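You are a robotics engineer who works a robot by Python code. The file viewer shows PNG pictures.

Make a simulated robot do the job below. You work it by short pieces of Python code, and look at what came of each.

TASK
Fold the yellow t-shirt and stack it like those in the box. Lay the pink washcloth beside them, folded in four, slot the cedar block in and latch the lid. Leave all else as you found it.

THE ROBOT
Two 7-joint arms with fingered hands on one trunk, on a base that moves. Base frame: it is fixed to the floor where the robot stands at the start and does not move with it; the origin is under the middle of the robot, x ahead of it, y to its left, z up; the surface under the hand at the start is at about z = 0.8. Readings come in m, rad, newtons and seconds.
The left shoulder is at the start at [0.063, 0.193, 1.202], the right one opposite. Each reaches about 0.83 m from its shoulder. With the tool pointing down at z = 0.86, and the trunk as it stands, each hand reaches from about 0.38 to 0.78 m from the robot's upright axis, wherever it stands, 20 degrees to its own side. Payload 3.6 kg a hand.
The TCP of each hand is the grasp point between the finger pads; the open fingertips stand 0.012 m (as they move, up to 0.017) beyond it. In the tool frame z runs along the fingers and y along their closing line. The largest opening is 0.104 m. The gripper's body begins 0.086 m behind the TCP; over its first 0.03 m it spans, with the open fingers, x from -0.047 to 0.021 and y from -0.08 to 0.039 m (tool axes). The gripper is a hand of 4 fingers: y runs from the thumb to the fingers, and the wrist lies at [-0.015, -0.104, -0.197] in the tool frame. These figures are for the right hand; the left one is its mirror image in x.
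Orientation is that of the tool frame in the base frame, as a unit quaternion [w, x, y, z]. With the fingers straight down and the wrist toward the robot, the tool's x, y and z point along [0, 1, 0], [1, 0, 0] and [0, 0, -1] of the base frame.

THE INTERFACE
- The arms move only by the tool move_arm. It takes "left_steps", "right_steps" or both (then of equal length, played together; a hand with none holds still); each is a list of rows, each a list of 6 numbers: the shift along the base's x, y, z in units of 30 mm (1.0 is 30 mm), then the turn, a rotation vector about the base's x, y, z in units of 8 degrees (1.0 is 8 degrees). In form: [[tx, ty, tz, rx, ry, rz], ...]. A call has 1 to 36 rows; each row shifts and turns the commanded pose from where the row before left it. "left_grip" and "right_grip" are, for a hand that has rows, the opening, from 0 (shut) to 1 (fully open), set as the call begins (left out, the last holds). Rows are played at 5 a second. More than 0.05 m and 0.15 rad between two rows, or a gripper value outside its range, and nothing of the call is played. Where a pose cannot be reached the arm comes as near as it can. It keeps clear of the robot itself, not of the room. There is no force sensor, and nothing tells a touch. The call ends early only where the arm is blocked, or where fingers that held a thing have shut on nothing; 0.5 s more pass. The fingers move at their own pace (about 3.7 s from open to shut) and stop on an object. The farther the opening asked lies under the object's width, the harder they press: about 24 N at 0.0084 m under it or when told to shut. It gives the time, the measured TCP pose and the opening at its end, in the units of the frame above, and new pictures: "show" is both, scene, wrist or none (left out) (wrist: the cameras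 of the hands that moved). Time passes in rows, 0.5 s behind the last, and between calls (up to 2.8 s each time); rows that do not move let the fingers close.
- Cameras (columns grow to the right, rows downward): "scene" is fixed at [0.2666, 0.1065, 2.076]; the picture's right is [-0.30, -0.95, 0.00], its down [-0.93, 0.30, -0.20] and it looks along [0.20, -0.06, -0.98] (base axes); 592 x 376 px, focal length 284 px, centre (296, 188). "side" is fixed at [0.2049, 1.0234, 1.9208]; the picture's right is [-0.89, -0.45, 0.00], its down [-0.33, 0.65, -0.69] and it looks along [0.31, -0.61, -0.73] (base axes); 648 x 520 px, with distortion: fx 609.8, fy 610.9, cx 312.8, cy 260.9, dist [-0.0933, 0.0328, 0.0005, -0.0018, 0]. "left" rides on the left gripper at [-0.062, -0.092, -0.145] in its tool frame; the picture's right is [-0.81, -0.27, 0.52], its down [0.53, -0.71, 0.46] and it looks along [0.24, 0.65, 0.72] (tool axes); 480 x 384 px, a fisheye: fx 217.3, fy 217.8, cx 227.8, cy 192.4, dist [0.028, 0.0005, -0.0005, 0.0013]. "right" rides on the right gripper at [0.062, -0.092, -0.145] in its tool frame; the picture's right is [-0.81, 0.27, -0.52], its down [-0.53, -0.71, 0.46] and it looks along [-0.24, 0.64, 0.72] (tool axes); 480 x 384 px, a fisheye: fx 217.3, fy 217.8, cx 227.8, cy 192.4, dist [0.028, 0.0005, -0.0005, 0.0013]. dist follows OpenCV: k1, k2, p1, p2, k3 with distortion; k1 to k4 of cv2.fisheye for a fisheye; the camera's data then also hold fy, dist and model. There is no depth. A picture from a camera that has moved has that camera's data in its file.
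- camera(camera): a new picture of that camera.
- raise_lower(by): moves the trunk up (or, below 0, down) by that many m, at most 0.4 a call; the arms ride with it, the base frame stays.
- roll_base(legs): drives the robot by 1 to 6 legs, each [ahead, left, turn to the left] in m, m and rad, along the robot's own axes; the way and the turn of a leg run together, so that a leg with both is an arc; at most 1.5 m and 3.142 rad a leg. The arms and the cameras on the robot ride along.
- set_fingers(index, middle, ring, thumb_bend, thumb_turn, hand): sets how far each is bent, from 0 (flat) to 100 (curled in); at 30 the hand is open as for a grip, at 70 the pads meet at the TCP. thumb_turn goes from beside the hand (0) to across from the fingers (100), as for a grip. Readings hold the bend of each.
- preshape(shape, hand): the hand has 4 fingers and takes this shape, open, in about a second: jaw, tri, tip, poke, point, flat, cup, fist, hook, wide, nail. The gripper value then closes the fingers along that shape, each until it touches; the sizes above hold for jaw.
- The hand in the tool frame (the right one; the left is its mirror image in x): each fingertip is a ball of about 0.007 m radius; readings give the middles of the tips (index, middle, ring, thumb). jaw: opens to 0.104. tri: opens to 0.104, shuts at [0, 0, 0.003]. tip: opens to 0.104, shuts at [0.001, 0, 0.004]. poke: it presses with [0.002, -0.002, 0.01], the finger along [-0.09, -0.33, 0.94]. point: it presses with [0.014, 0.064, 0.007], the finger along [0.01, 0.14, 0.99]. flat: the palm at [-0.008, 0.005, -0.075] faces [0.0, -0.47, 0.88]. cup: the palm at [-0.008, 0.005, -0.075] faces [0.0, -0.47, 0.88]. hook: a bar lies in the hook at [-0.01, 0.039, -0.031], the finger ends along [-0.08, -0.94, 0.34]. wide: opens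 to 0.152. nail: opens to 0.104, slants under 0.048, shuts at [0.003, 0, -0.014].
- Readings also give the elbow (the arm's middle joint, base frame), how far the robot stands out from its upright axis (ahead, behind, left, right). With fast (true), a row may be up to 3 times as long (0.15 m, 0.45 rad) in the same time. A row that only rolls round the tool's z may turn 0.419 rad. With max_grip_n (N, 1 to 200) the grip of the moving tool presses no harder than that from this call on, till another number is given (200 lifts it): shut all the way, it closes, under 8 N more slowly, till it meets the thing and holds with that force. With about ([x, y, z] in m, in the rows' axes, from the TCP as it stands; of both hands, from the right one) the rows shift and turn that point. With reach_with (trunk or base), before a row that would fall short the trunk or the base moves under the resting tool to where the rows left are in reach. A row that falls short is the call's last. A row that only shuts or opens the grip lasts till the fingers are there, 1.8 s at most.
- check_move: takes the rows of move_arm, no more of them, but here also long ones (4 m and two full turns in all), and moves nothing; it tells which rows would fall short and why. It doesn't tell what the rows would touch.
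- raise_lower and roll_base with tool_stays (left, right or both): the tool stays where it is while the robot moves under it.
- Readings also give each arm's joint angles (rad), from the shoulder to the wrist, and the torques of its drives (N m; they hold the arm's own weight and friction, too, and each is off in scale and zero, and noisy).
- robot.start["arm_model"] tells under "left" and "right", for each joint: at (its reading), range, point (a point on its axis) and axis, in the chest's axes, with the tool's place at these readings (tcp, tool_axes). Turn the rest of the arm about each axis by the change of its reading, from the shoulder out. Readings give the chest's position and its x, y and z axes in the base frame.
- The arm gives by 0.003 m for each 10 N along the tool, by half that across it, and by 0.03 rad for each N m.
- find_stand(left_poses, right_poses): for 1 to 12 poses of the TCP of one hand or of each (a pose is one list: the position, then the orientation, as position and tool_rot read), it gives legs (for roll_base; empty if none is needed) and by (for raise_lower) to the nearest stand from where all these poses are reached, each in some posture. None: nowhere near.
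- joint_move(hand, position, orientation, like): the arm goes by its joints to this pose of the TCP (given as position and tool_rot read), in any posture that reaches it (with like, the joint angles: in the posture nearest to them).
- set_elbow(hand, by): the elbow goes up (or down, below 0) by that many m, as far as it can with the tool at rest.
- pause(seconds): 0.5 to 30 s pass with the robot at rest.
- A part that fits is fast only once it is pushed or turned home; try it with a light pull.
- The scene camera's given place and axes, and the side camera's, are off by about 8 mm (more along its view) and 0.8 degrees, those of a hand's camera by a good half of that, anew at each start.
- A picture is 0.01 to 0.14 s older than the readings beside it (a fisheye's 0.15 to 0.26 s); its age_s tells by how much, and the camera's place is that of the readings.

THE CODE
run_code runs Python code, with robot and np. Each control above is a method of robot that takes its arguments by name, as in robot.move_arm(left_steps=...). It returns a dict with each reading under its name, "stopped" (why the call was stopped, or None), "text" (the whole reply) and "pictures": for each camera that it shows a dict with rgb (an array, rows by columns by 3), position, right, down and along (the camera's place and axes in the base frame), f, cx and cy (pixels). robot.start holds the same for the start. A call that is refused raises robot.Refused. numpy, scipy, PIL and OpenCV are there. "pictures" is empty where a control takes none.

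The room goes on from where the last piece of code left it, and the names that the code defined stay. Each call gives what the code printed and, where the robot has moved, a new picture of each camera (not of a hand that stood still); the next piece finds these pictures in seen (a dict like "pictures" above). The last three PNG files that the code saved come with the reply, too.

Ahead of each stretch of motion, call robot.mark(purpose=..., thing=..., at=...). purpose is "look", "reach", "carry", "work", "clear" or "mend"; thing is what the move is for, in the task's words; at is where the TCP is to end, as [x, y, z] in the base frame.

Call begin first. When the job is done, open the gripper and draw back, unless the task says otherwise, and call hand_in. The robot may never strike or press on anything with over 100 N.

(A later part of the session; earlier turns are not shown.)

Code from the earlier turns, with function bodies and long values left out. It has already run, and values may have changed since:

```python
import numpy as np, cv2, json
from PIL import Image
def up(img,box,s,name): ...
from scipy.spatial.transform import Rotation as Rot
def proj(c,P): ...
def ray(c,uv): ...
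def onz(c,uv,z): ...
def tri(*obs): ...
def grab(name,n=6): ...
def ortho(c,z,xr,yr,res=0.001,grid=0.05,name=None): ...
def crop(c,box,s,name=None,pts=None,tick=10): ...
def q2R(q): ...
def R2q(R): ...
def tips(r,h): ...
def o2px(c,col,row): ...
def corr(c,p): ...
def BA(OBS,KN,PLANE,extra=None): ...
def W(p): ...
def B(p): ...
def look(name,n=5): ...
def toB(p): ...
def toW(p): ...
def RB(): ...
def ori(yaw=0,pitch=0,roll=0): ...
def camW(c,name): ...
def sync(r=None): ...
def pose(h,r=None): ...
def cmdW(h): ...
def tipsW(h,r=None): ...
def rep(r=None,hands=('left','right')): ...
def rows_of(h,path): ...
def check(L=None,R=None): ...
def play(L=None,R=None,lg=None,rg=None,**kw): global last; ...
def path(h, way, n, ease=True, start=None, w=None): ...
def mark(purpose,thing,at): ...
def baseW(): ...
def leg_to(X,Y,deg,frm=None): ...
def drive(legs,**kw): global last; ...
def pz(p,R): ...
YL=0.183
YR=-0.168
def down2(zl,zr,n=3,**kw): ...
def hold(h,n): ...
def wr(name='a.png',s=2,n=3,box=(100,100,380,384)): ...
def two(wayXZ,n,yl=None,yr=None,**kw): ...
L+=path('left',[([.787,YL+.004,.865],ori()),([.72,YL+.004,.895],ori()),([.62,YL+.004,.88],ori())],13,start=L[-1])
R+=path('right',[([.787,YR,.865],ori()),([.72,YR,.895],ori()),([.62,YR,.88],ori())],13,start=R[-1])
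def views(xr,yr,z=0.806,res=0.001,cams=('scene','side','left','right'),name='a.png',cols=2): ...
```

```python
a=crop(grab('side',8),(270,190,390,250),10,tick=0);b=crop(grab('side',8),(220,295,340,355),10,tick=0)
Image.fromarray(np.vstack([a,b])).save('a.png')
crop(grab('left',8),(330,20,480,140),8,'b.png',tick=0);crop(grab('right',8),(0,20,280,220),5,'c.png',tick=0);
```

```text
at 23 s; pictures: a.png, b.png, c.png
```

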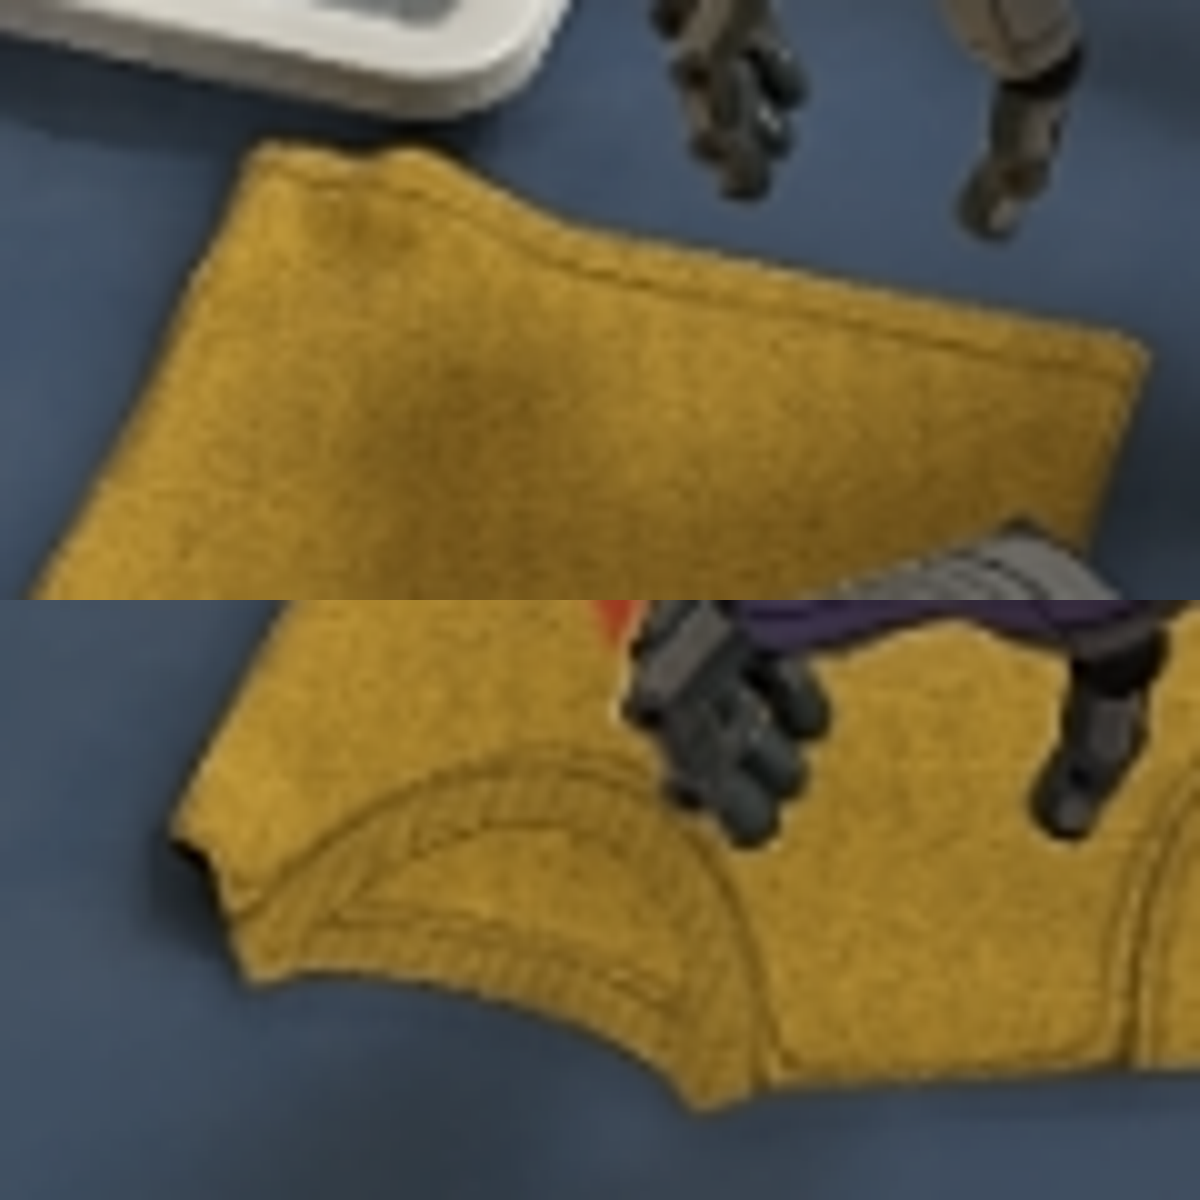

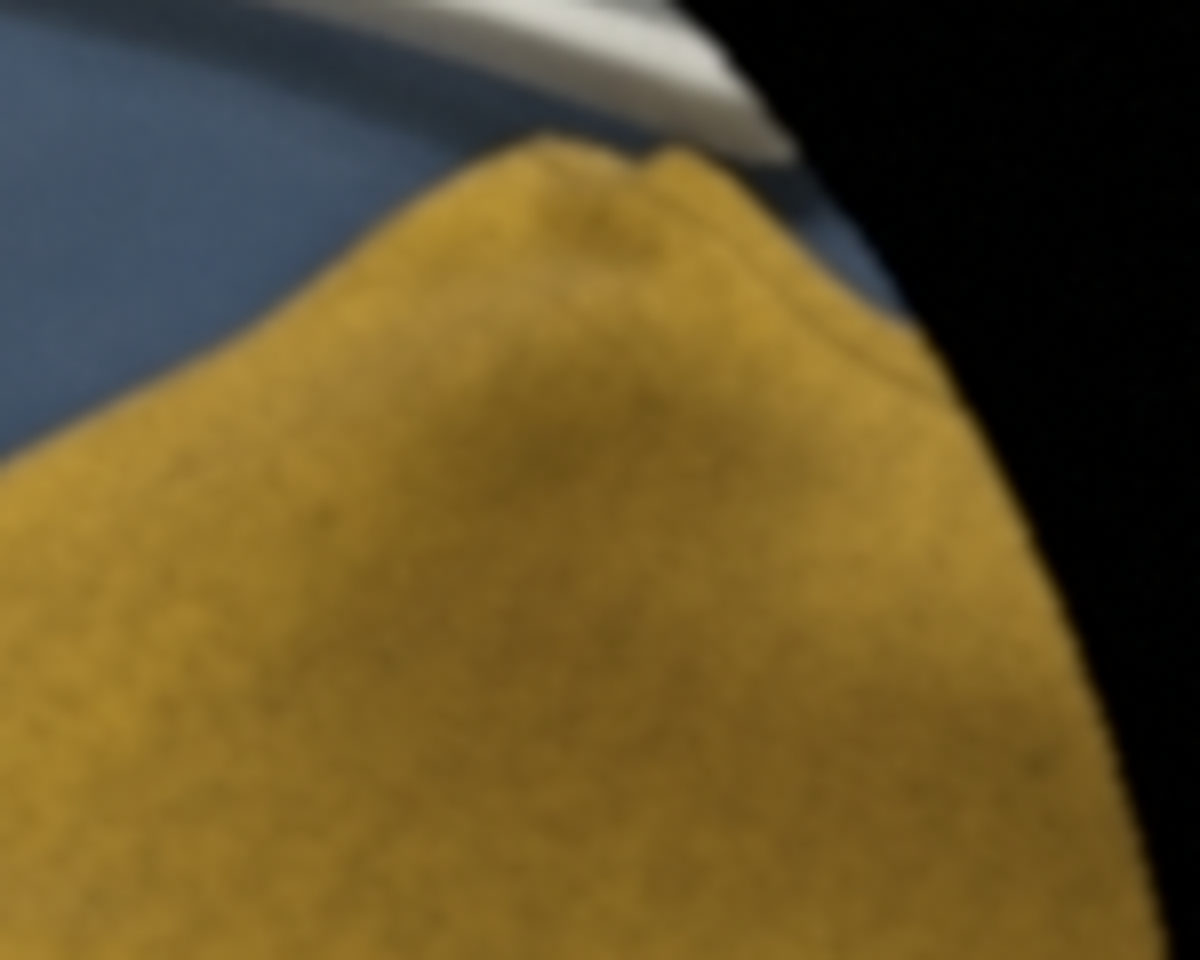

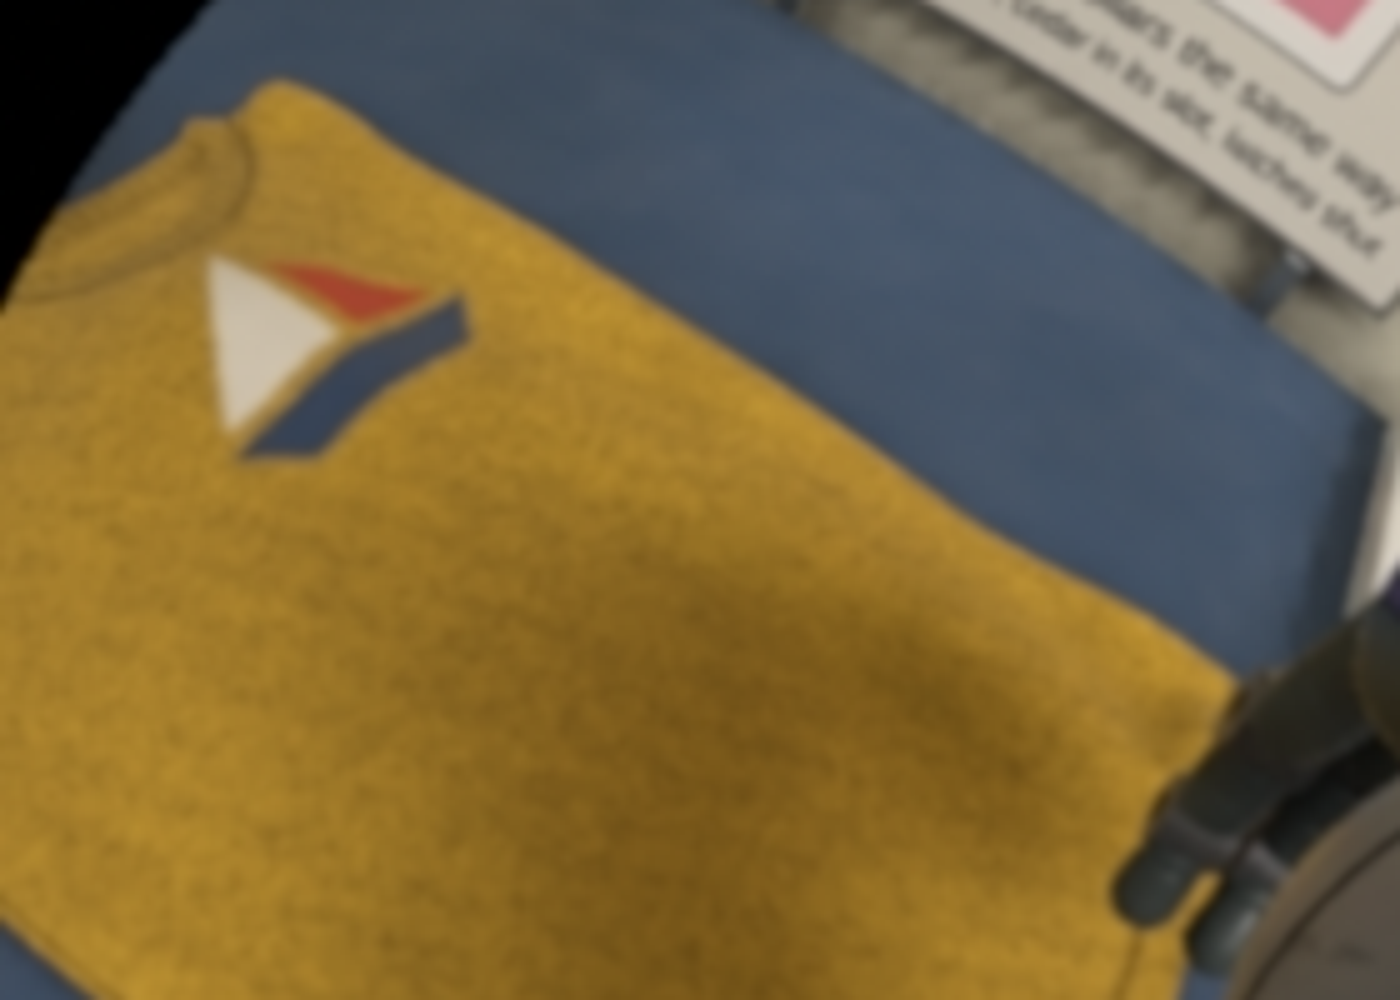

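```python
XL,XR=0.6235,0.627;YL=0.186;YR=-0.174
mark('reach','yellow t-shirt',[XL,YL,.812])
L=path('left',[([XL,YL,.83],ori(0,-.7)),([XL,YL,.8125],ori(0,-.7))],7,w=[2,1.3]);R=path('right',[([XR,YR,.83],ori(0,-.7)),([XR,YR,.8125],ori(0,-.7))],7,w=[2,1.3])
play(L,R);rep()
```

```text
t 24.6 stopped: None base [0.0911, 0.0238, 0.141] chest [0.1326, 0.0284, 1.2105]
left [0.6242 0.186  0.8137] ypr [ 0.2 -0.9  0.2] err mm [ 0.7 -0.   1.2] w 0.0464 elbow [0.273 0.343 0.948]
    tipz [0.8105 0.8107 0.8142 0.8102] bend [52.0, 52.0, 52.0, 52.0, 100.0] tq [9.38, 2.84, 3.12, 3.85, -0.44, 0.38, -0.02]
right [ 0.628  -0.1736  0.8137] ypr [-0.  -0.5 -0. ] err mm [1.  0.4 1.2] w 0.0456 elbow [ 0.278 -0.335  0.958]
    tipz [0.8104 0.8097 0.8142 0.8109] bend [52.0, 52.0, 52.0, 52.0, 100.0] tq [10.33, 3.61, 4.43, 4.4, -0.17, 0.36, 0.01]
at 25 s; pictures: scene, right, left, side
```

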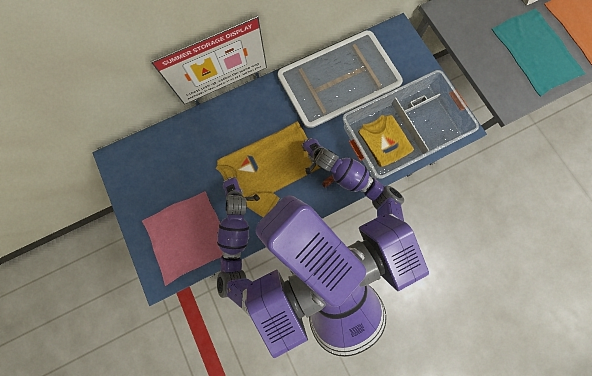

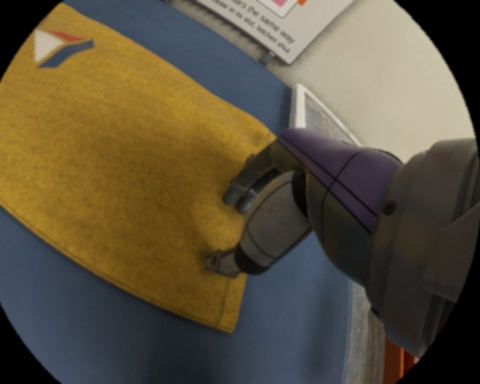

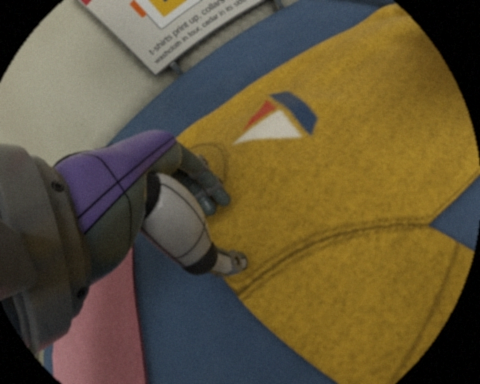

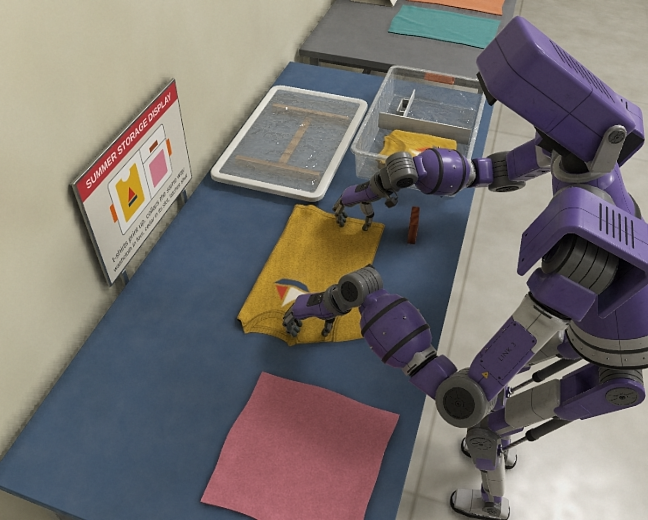

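```python
mark('work','yellow t-shirt',[XL+.021,YL,.812])
L=path('left',[([XL+.021,YL,.8118],ori(0,-.7))],8,ease=False);R=path('right',[([XR+.021,YR,.8118],ori(0,-.7))],8,ease=False)
L+=[L[-1]]*3;R+=[R[-1]]*3
play(L,R,lg=0,rg=0);rep()
views((0.4,0.88),(-0.28,0.32),res=0.0008)
```

```text
t 27.4 stopped: None base [0.0911, 0.0238, 0.141] chest [0.1321, 0.0283, 1.2105]
left [0.6453 0.1861 0.8146] ypr [ 0.2 -1.   0.1] err mm [0.8 0.1 2.8] w 0.0 elbow [0.289 0.334 0.951]
    tipz [0.8099 0.8101 0.8144 0.8103] bend [69.0, 71.0, 72.0, 70.0, 100.0] tq [7.98, 3.59, 2.75, 2.71, -0.45, 0.17, -0.07]
right [ 0.6486 -0.1729  0.8147] ypr [-0.  -0.6  0. ] err mm [0.6 1.1 2.9] w 0.0 elbow [ 0.293 -0.326  0.961]
    tipz [0.8096 0.8103 0.8133 0.8102] bend [69.0, 71.0, 71.0, 70.0, 100.0] tq [9.19, 3.64, 3.68, 2.65, -0.1, 0.12, -0.14]
at 27 s; pictures: scene, right, left, side, a.png
```

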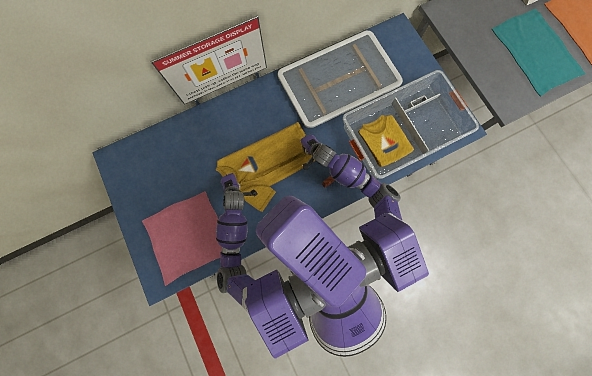

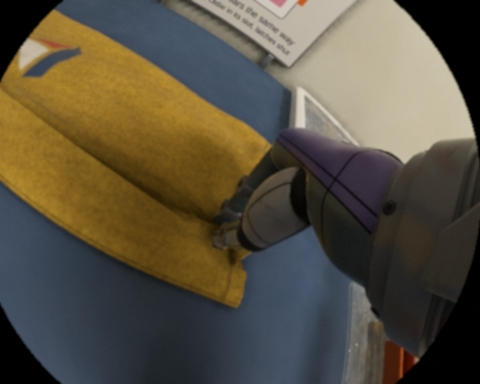

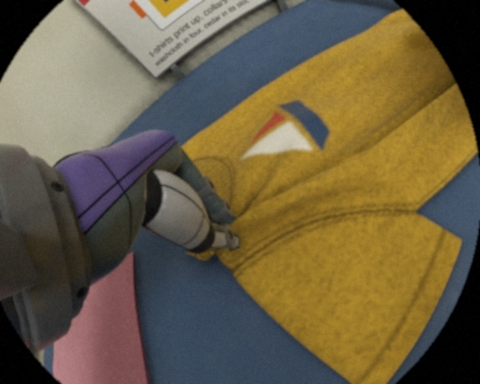

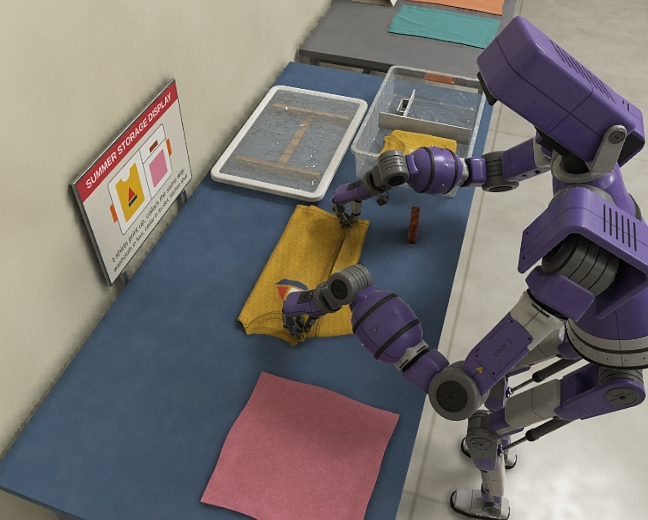

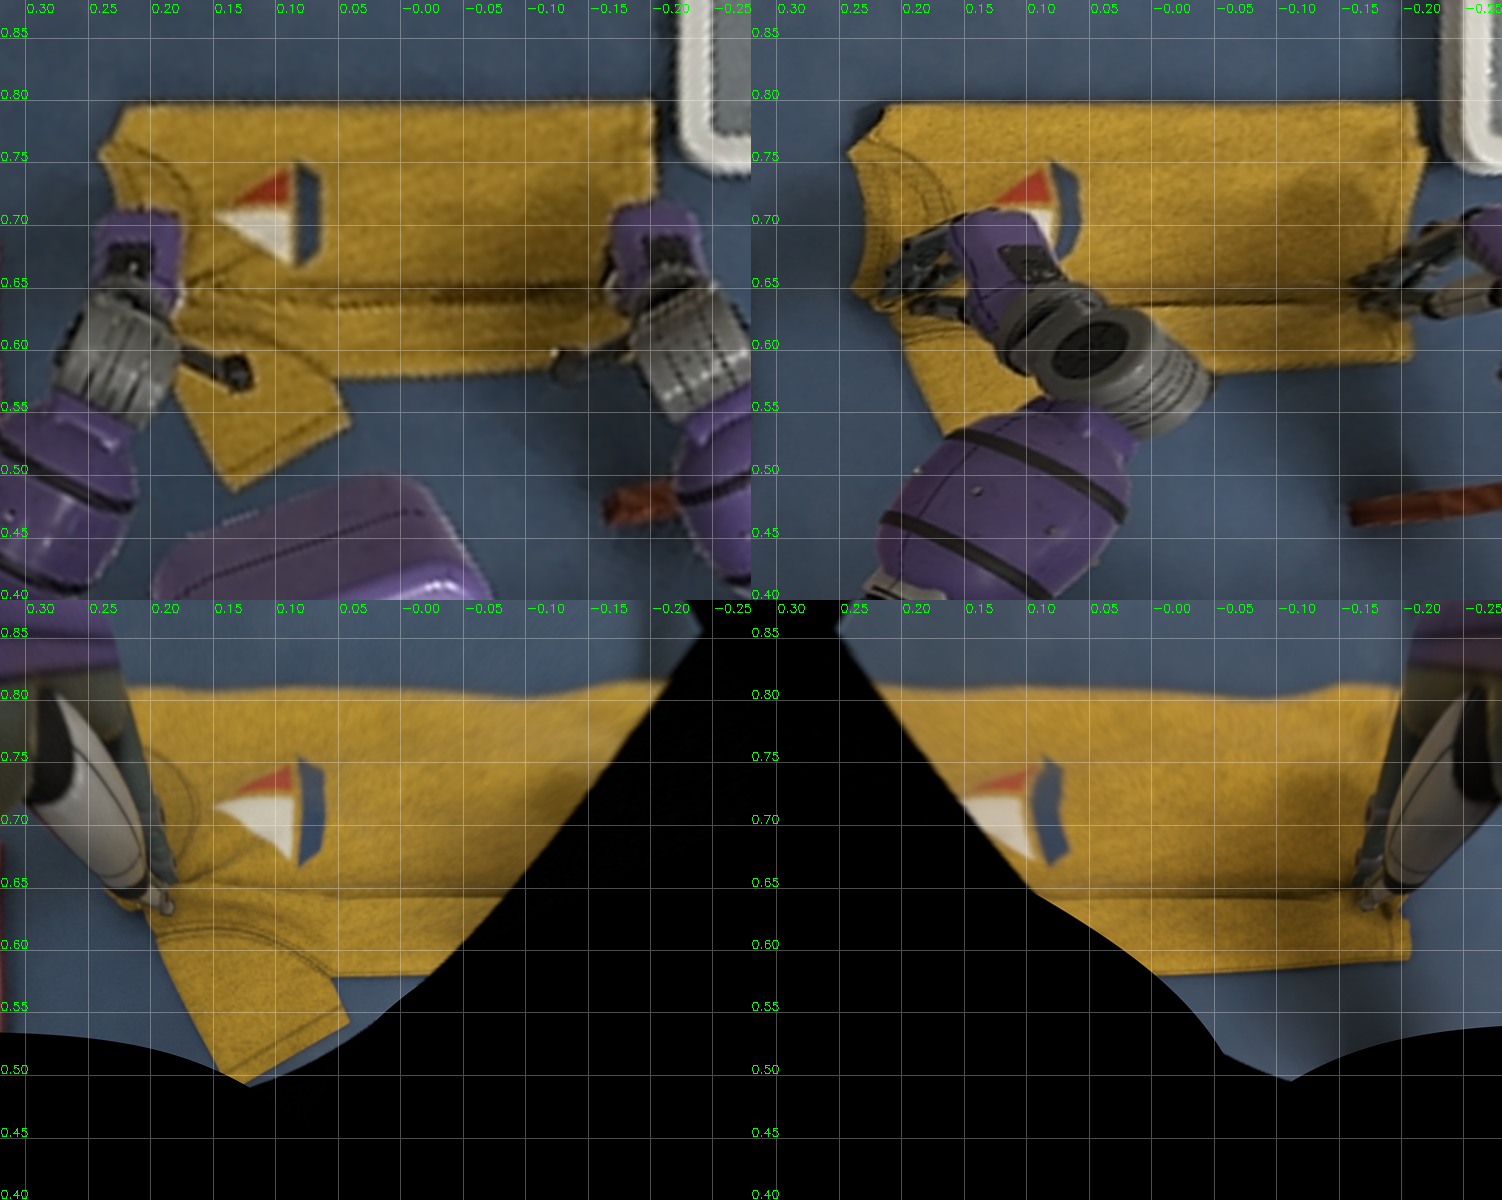

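```python
mark('work','yellow t-shirt',[.775,YL,.978])
way=[(0.795-r*np.cos(np.radians(a)),0.814+r*np.sin(np.radians(a)),0) for a,r in[(12,.149),(30,.149),(50,.151),(68,.156),(83,.165)]]
print(np.array(way))
two(way,20,YL+.002,YR-.002);rep()
wr(box=(40,60,440,384),name='a.png')
crop(grab('side'),(180,120,480,370),4,'b.png',tick=0);
im=np.hstack([grab(h)['rgb'] for h in('left','right')]);Image.fromarray(im).resize((1920,768),Image.BICUBIC).save('a.png')
```

```text
[[0.6493 0.845  0.    ]
 [0.666  0.8885 0.    ]
 [0.6979 0.9297 0.    ]
 [0.7366 0.9586 0.    ]
 [0.7749 0.9778 0.    ]]
t 31.9 stopped: None base [0.0911, 0.0238, 0.141] chest [0.1332, 0.0286, 1.2102]
left [0.7759 0.1883 0.9772] ypr [ 0.2 -0.2 -0. ] err mm [ 1.   0.3 -0.6] w 0.0 elbow [0.419 0.288 1.058]
    tipz [0.9724 0.9726 0.977  0.9733] bend [69.0, 70.0, 72.0, 70.0, 100.0] tq [17.0, 1.24, 3.42, 4.36, -0.62, 0.6, 0.02]
right [ 0.7754 -0.175   0.9774] ypr [-0.   0.1 -0.2] err mm [ 0.5  1.  -0.4] w 0.0 elbow [ 0.419 -0.276  1.063]
    tipz [0.9724 0.9731 0.9761 0.9734] bend [68.0, 71.0, 72.0, 70.0, 100.0] tq [17.18, 2.08, 4.55, 4.61, -0.43, 0.66, 0.0]
at 33 s; pictures: scene, right, left, side, b.png, a.png
```

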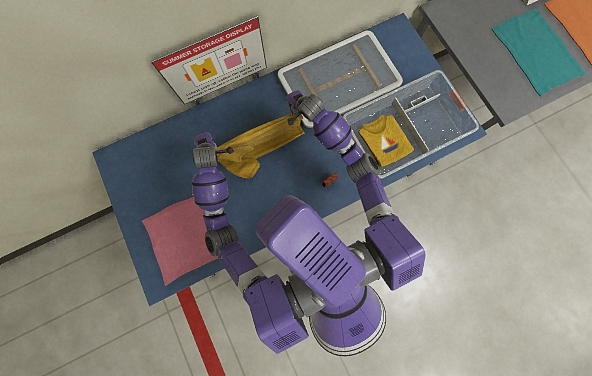

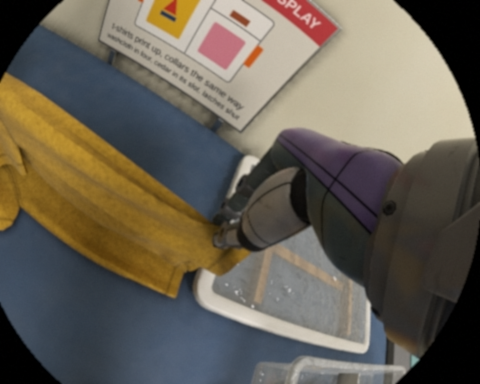

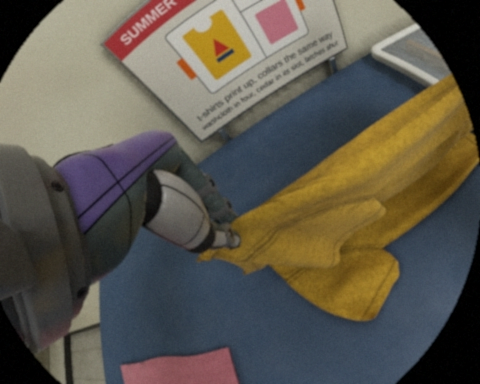

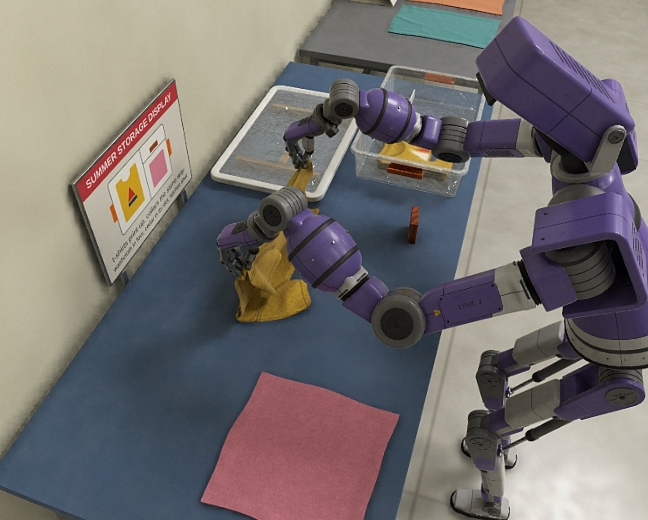

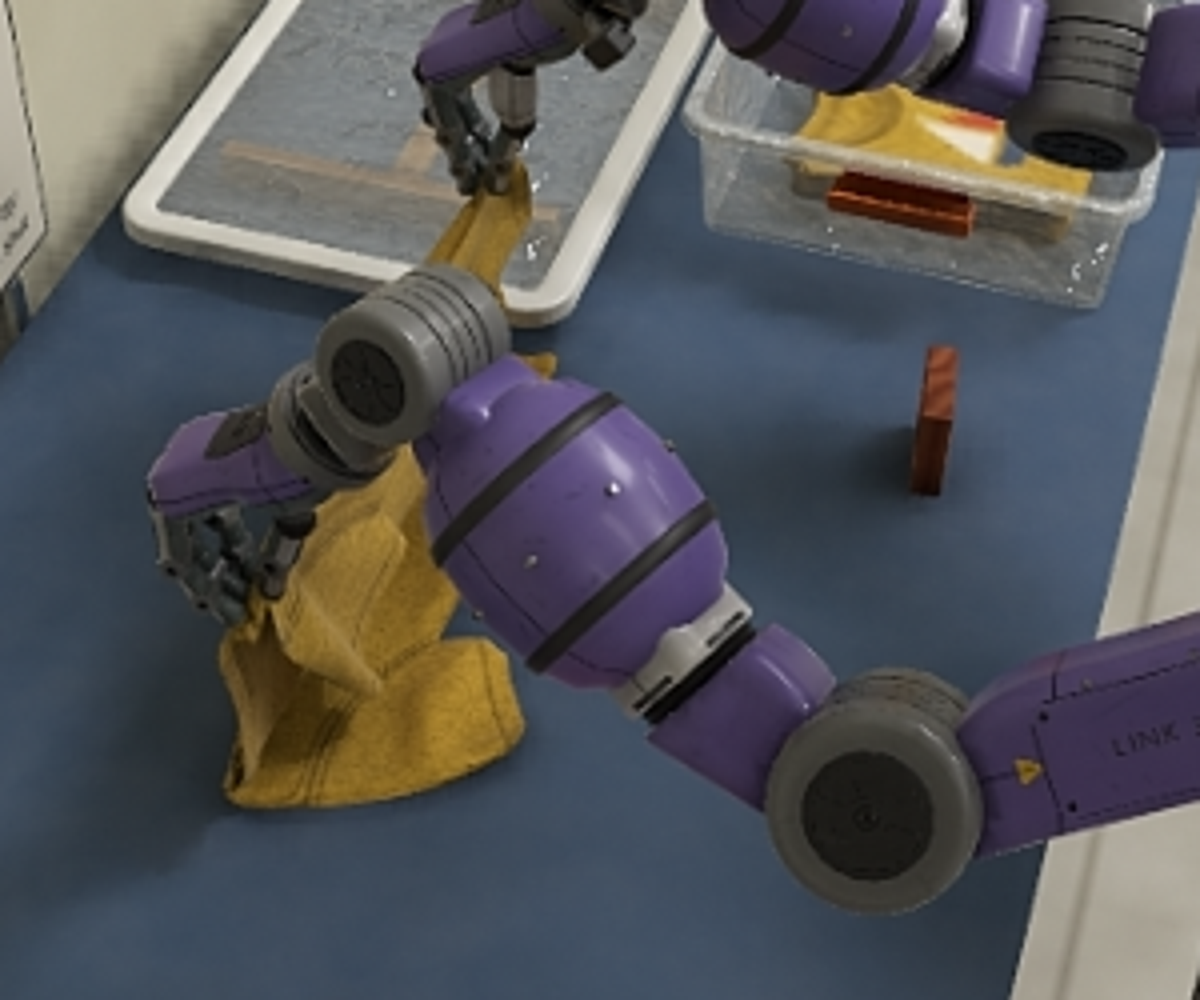

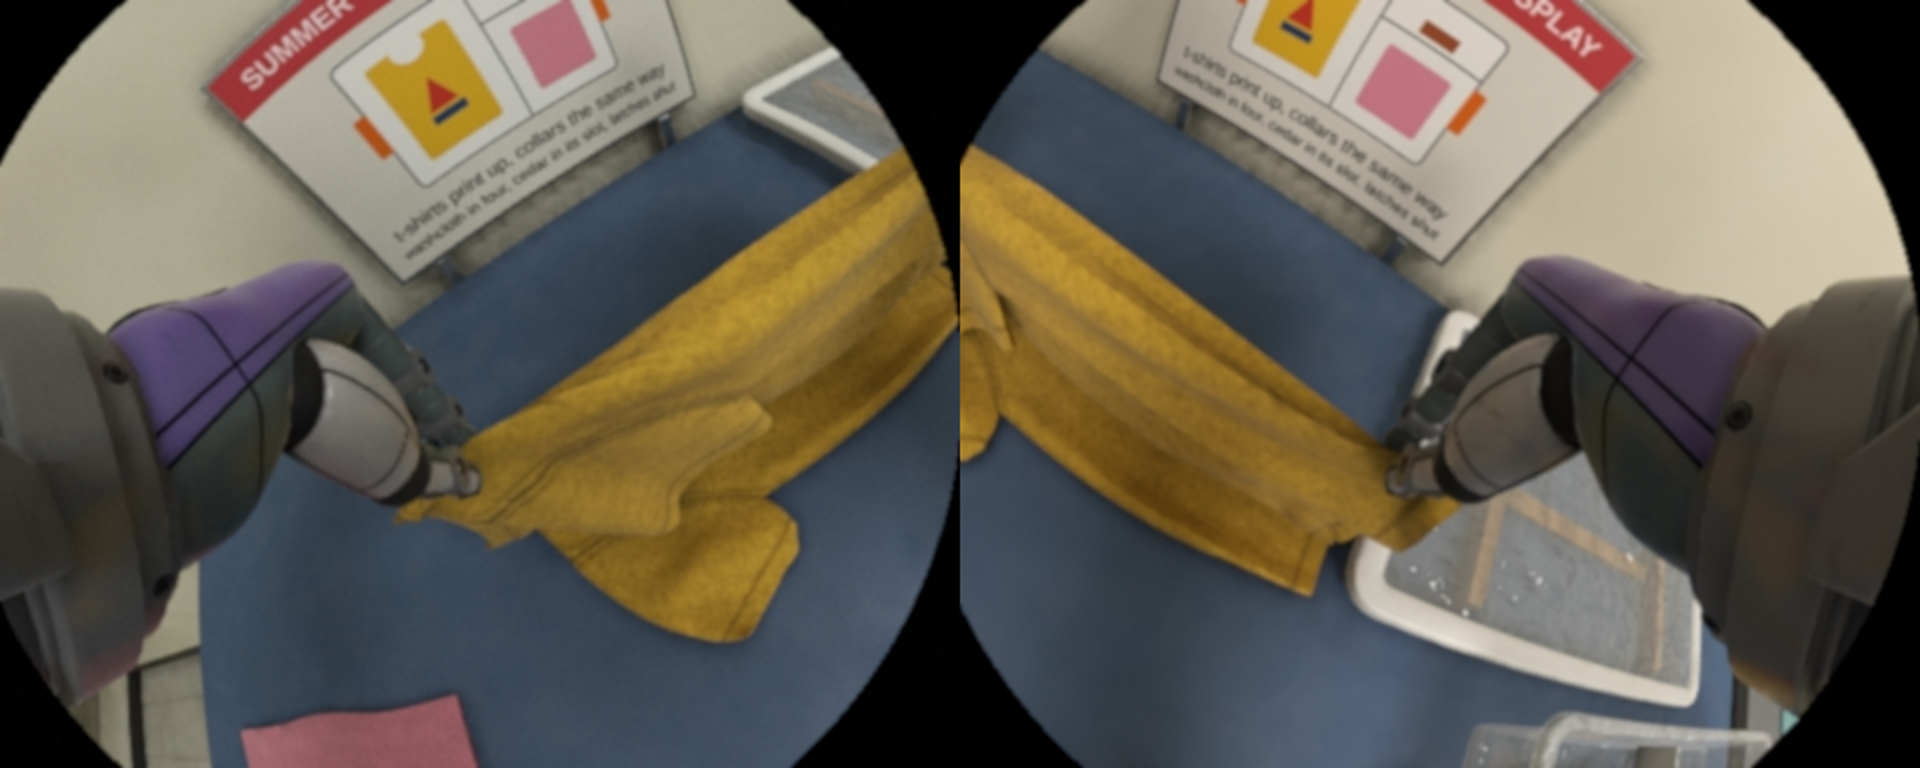

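```python
cl=look('left');cs=look('side');cr=look('right');csn=look('scene')
print(tri((cl,(385,210)),(cs,(280.5,256.3))),tri((cl,(338,264)),(cs,(275,293))))
print(tri((cl,(385,210)),(cr,(25,174))))
views((0.5,0.9),(-0.28,0.32),res=0.0008)
crop(cs,(225,225,325,330),10,'b.png');crop(cl,(190,160,420,340),5,'c.png',tick=20);
```

```text
(array([0.7523, 0.0382, 0.8586]), [0.0003, 0.0003]) (array([0.7362, 0.1202, 0.8195]), [0.0005, 0.0005])
(array([0.7488, 0.0428, 0.8722]), [0.0001, 0.0001])
at 33 s; pictures: a.png, b.png, c.png
```

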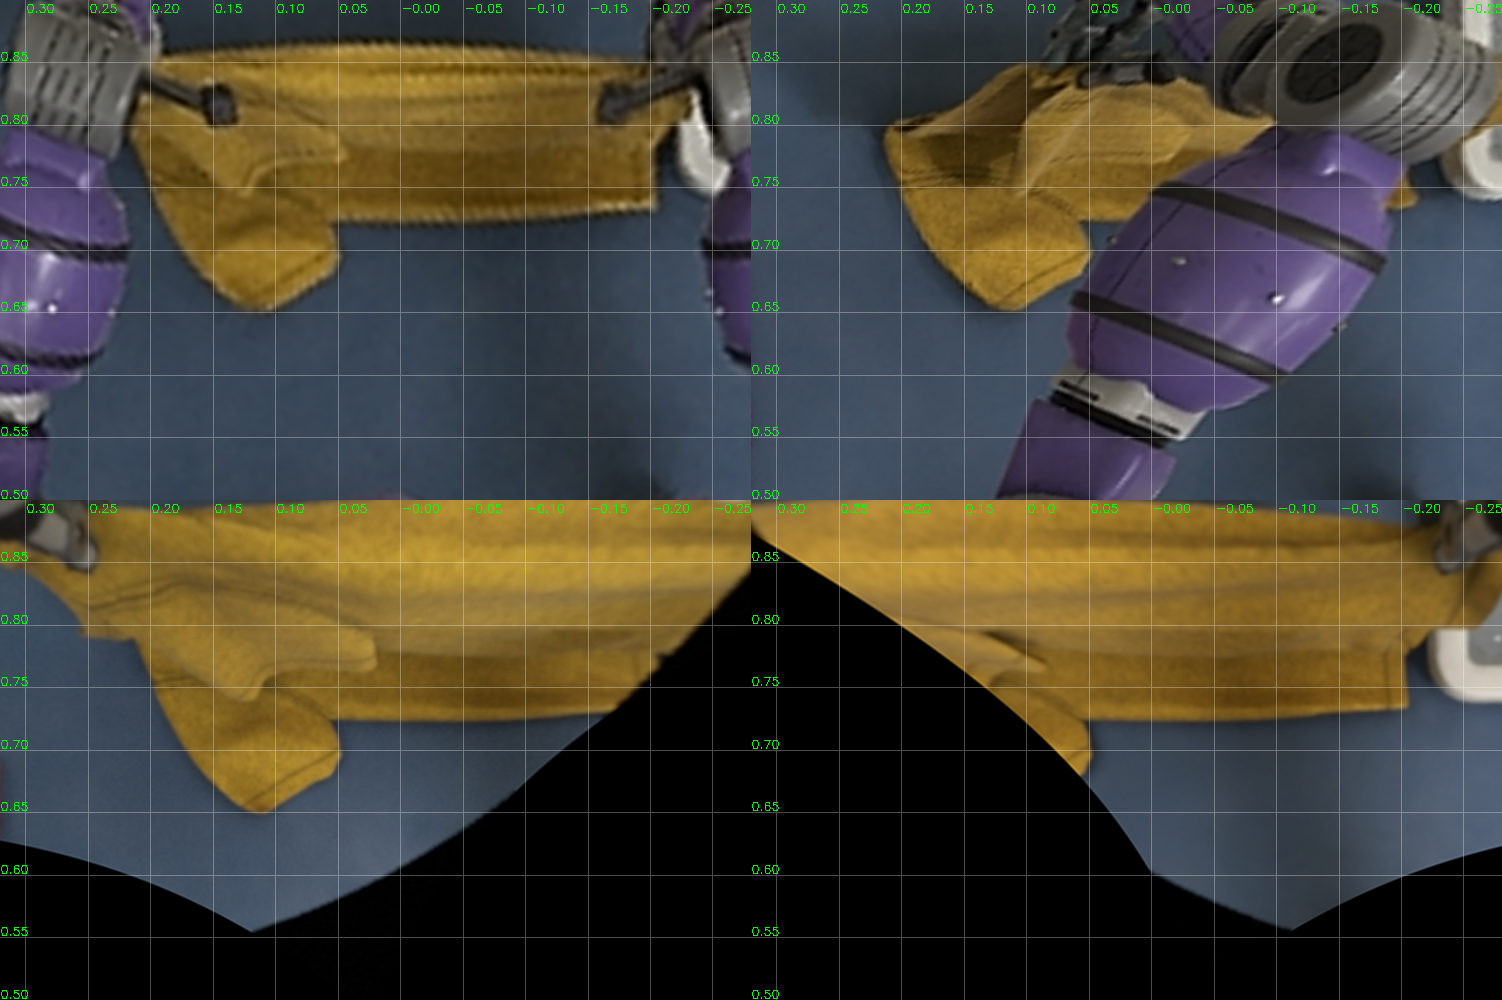

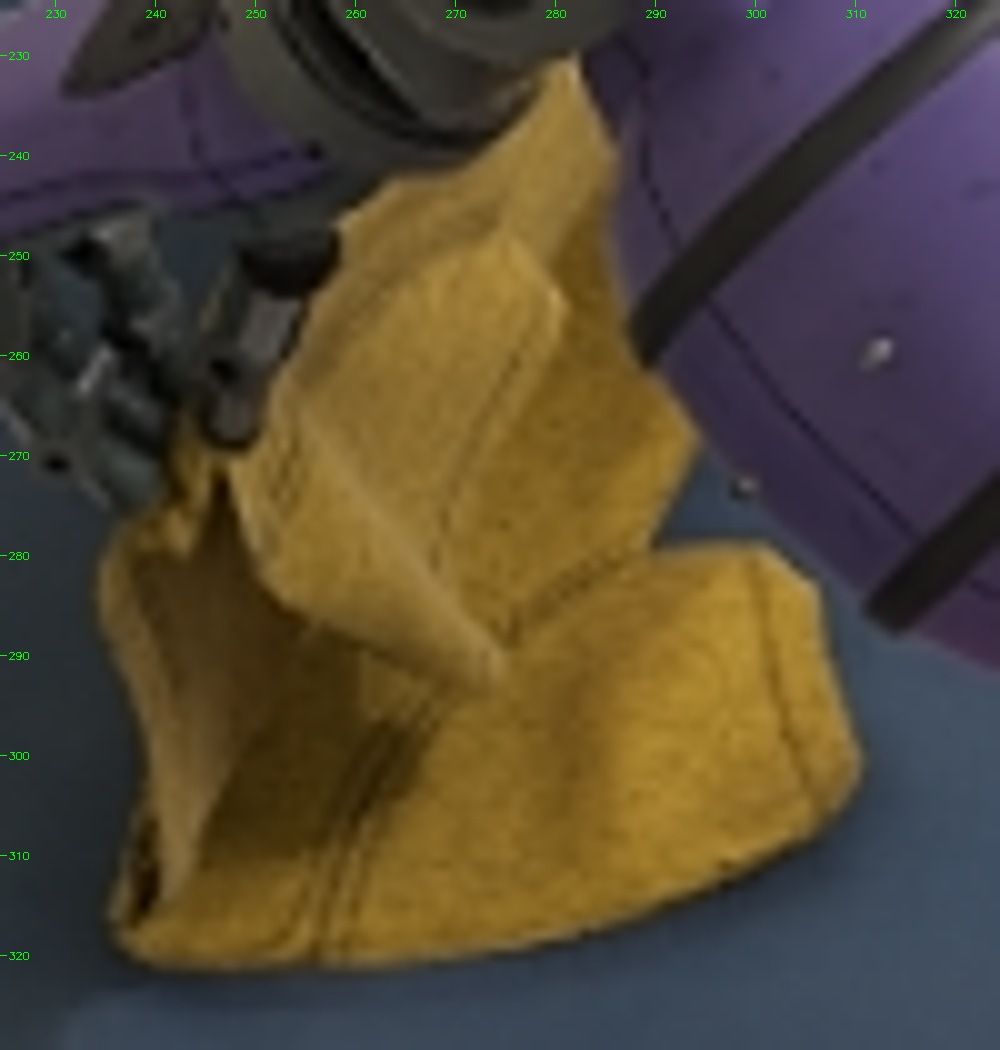

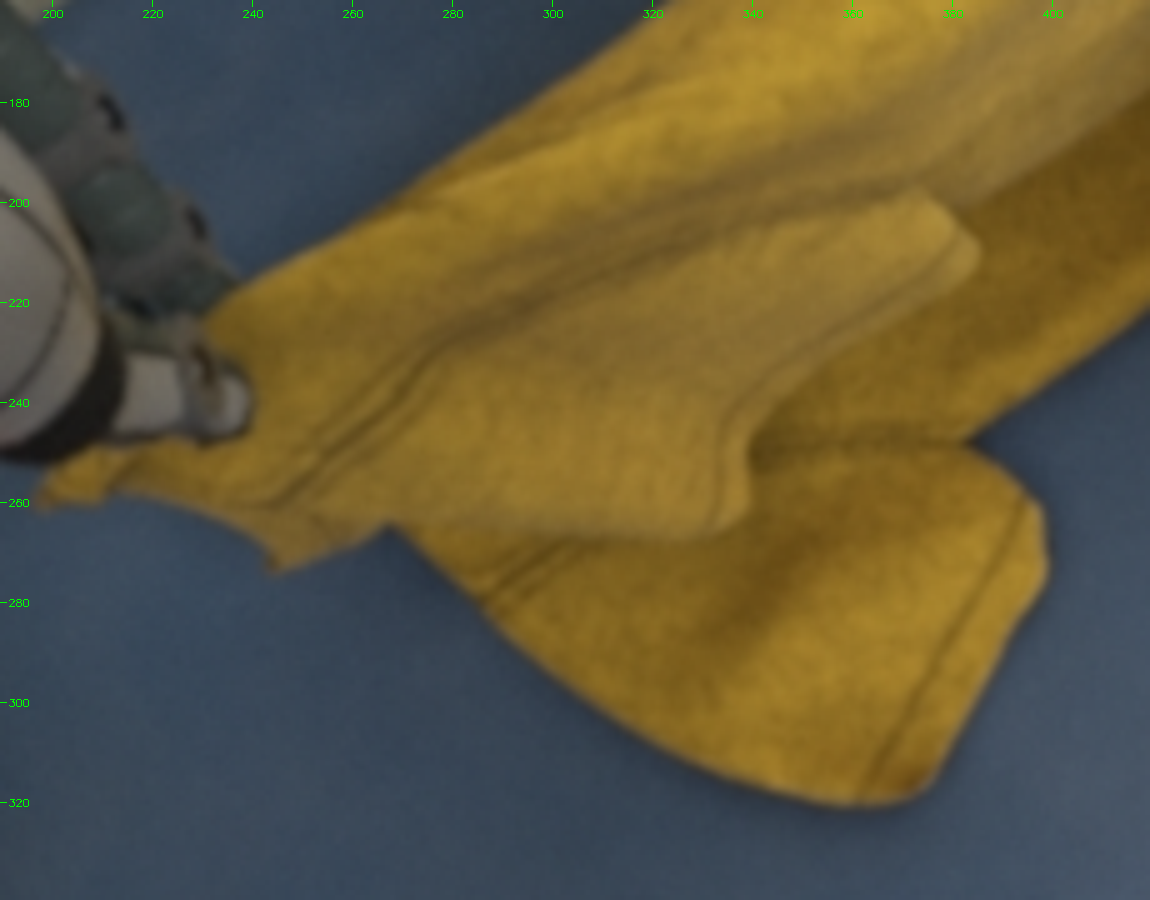

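```python
mark('work','yellow t-shirt',[.645,YL,.826])
way=[(.80,.974,0),(.792,.961,0)]+[(0.797-r*np.cos(np.radians(a)),0.814+r*np.sin(np.radians(a)),0) for a,r in[(72,.146),(52,.145),(32,.146),(15,.150)]]+[(.645,.826,0)]
print(np.array(way))
L=path('left',[([x,YL+.003,z],ori(0,p)) for x,z,p in way],26,w=[4,3,4,4.5,4.5,4,3]);R=path('right',[([x+.003,YR-.002,z],ori(0,p)) for x,z,p in way],26,w=[4,3,4,4.5,4.5,4,3])
t=check(L,R);print(t[:200])
if t.startswith('every'):
    play(L,R);rep()
views((0.5,0.9),(-0.28,0.32),res=0.0008)
```

```text
[[0.8    0.974  0.    ]
 [0.792  0.961  0.    ]
 [0.7519 0.9529 0.    ]
 [0.7077 0.9283 0.    ]
 [0.6732 0.8914 0.    ]
 [0.6521 0.8528 0.    ]
 [0.645  0.826  0.    ]]
every row is in reach
left fingertips at the last pose, as now bent (base frame): [[0.617, 0.274, 0.821], [0.614, 0.29, 0.821], [0.607, 0.307, 0.826], [0.602, 0.277, 0.822]]
right fingertips at the la
t 38.5 stopped: None base [0.0911, 0.0238, 0.141] chest [0.133, 0.0285, 1.2106]
left [0.6455 0.1894 0.8254] ypr [ 0.2 -0.2 -0. ] err mm [ 0.5  0.4 -0.6] w 0.0 elbow [0.293 0.339 0.956]
    tipz [0.8206 0.8208 0.8252 0.8215] bend [69.0, 70.0, 72.0, 70.0, 100.0] tq [11.79, 3.12, 3.91, 4.08, -0.66, 0.59, -0.05]
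right [ 0.6487 -0.1749  0.8265] ypr [-0.   0.1 -0.2] err mm [0.7 1.1 0.5] w 0.0 elbow [ 0.297 -0.327  0.964]
    tipz [0.8215 0.8222 0.8252 0.8225] bend [68.0, 71.0, 72.0, 70.0, 100.0] tq [11.84, 4.2, 4.96, 4.48, -0.38, 0.37, -0.04]
at 39 s; pictures: scene, right, left, side, a.png
```

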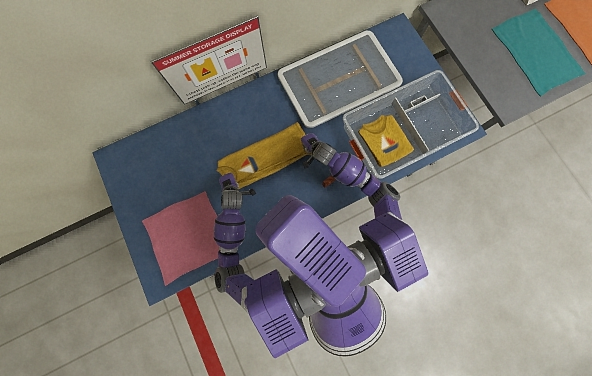

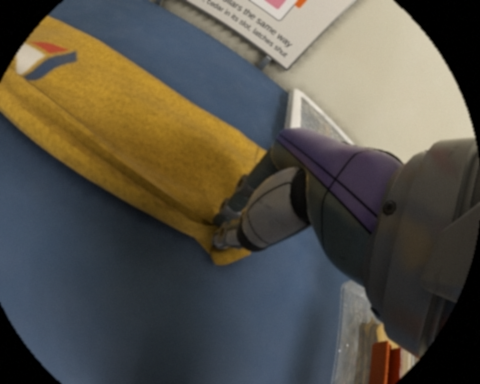

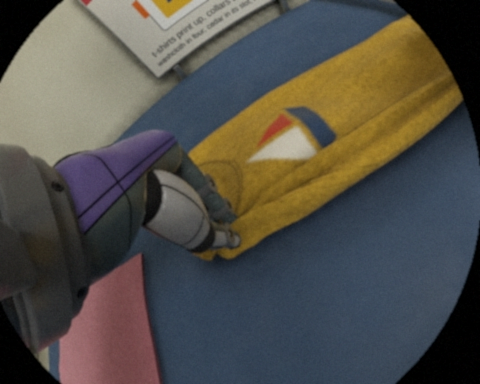

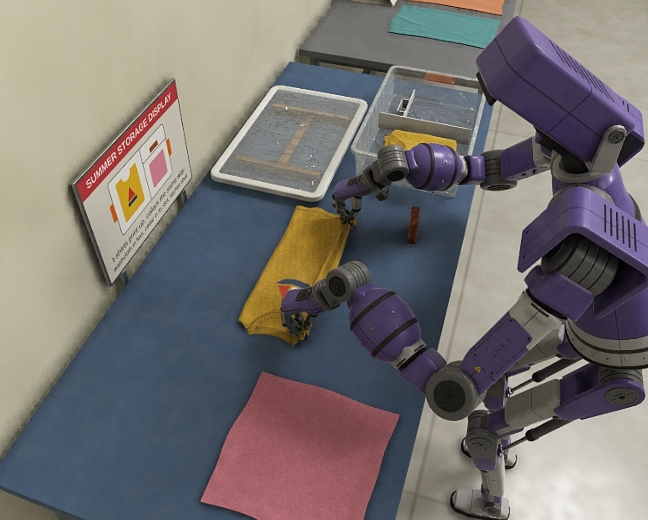

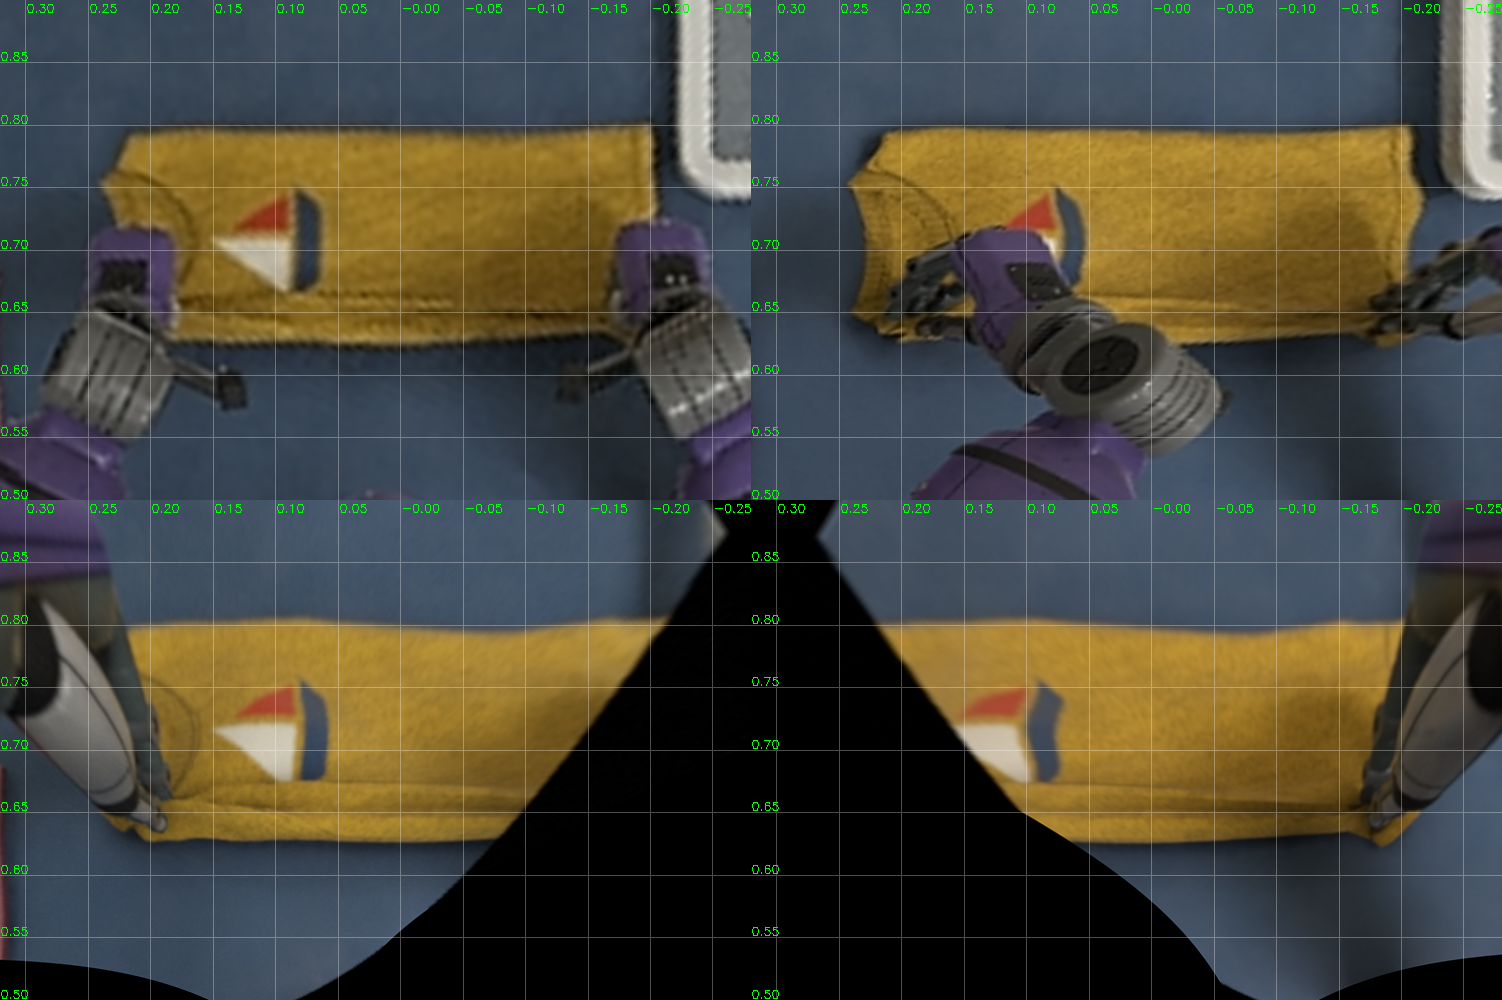

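```python
def emu(st,p,R):
    x,y,t=baseW();Ra=Rot.from_rotvec([0,0,t-np.radians(st[2])])
    q=Ra.apply(np.array(p,float)-np.array([st[0],st[1],0]))+np.array([x,y,0]);return (q,Ra*R)
def pair(c,z,yaw,half=0.066,dl=18,pitch=0,roll=0):
    u=np.array([-np.sin(np.radians(yaw)),np.cos(np.radians(yaw)),0]);c=np.array([c[0],c[1],z])
    Rz=Rot.from_rotvec([0,0,np.radians(yaw)]);Rp=Rot.from_rotvec([0,np.radians(pitch),0])
    return (c+half*u,Rz*Rp*ori(-dl,0,-roll)),(c-half*u,Rz*Rp*ori(dl,0,roll))
def short(t): return '\n'.join(l for l in t.split('\n') if 'fingertips at' not in l)
for st in [(0.15,-0.25,35),(0.17,-0.2,25),(0.18,-0.3,40),(0.2,-0.15,20)]:
    seq=[pair((.708,.009),.96,90),pair((.708,.009),.815,90),pair((.70,.07),.93,90),pair((.69,.12),1.06,90),pair((.62,.0),1.15,60)]
    L=[([.645,.19,.95],ori())]+[emu(st,*a) for a,b in seq];R=[([.645,-.175,.95],ori())]+[emu(st,*b) for a,b in seq]
    print(st,short(check(L,R)))
```

```text
(0.15, -0.25, 35) right hand would fall short: row 3, 4, 5 (row 3: the arm is stretched; short by 0.047 m and 0.0 rad; another posture of the arm reaches the last pose; with reach_with the robot looks for a place from which the rows are in reach)
(0.17, -0.2, 25) right hand would fall short: row 3, 4, 5 (row 3: the arm is stretched; short by 0.018 m and 0.0 rad; another posture of the arm reaches the last pose; with reach_with the robot looks for a place from which the rows are in reach)
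(0.18, -0.3, 40) right hand would fall short: row 4, 5 (row 4: the arm is stretched; short by 0.017 m and 0.0 rad; another posture of the arm reaches the last pose; with reach_with the robot looks for a place from which the rows are in reach)
(0.2, -0.15, 20) every row is in reach
at 39 s; pictures: scene, side
```

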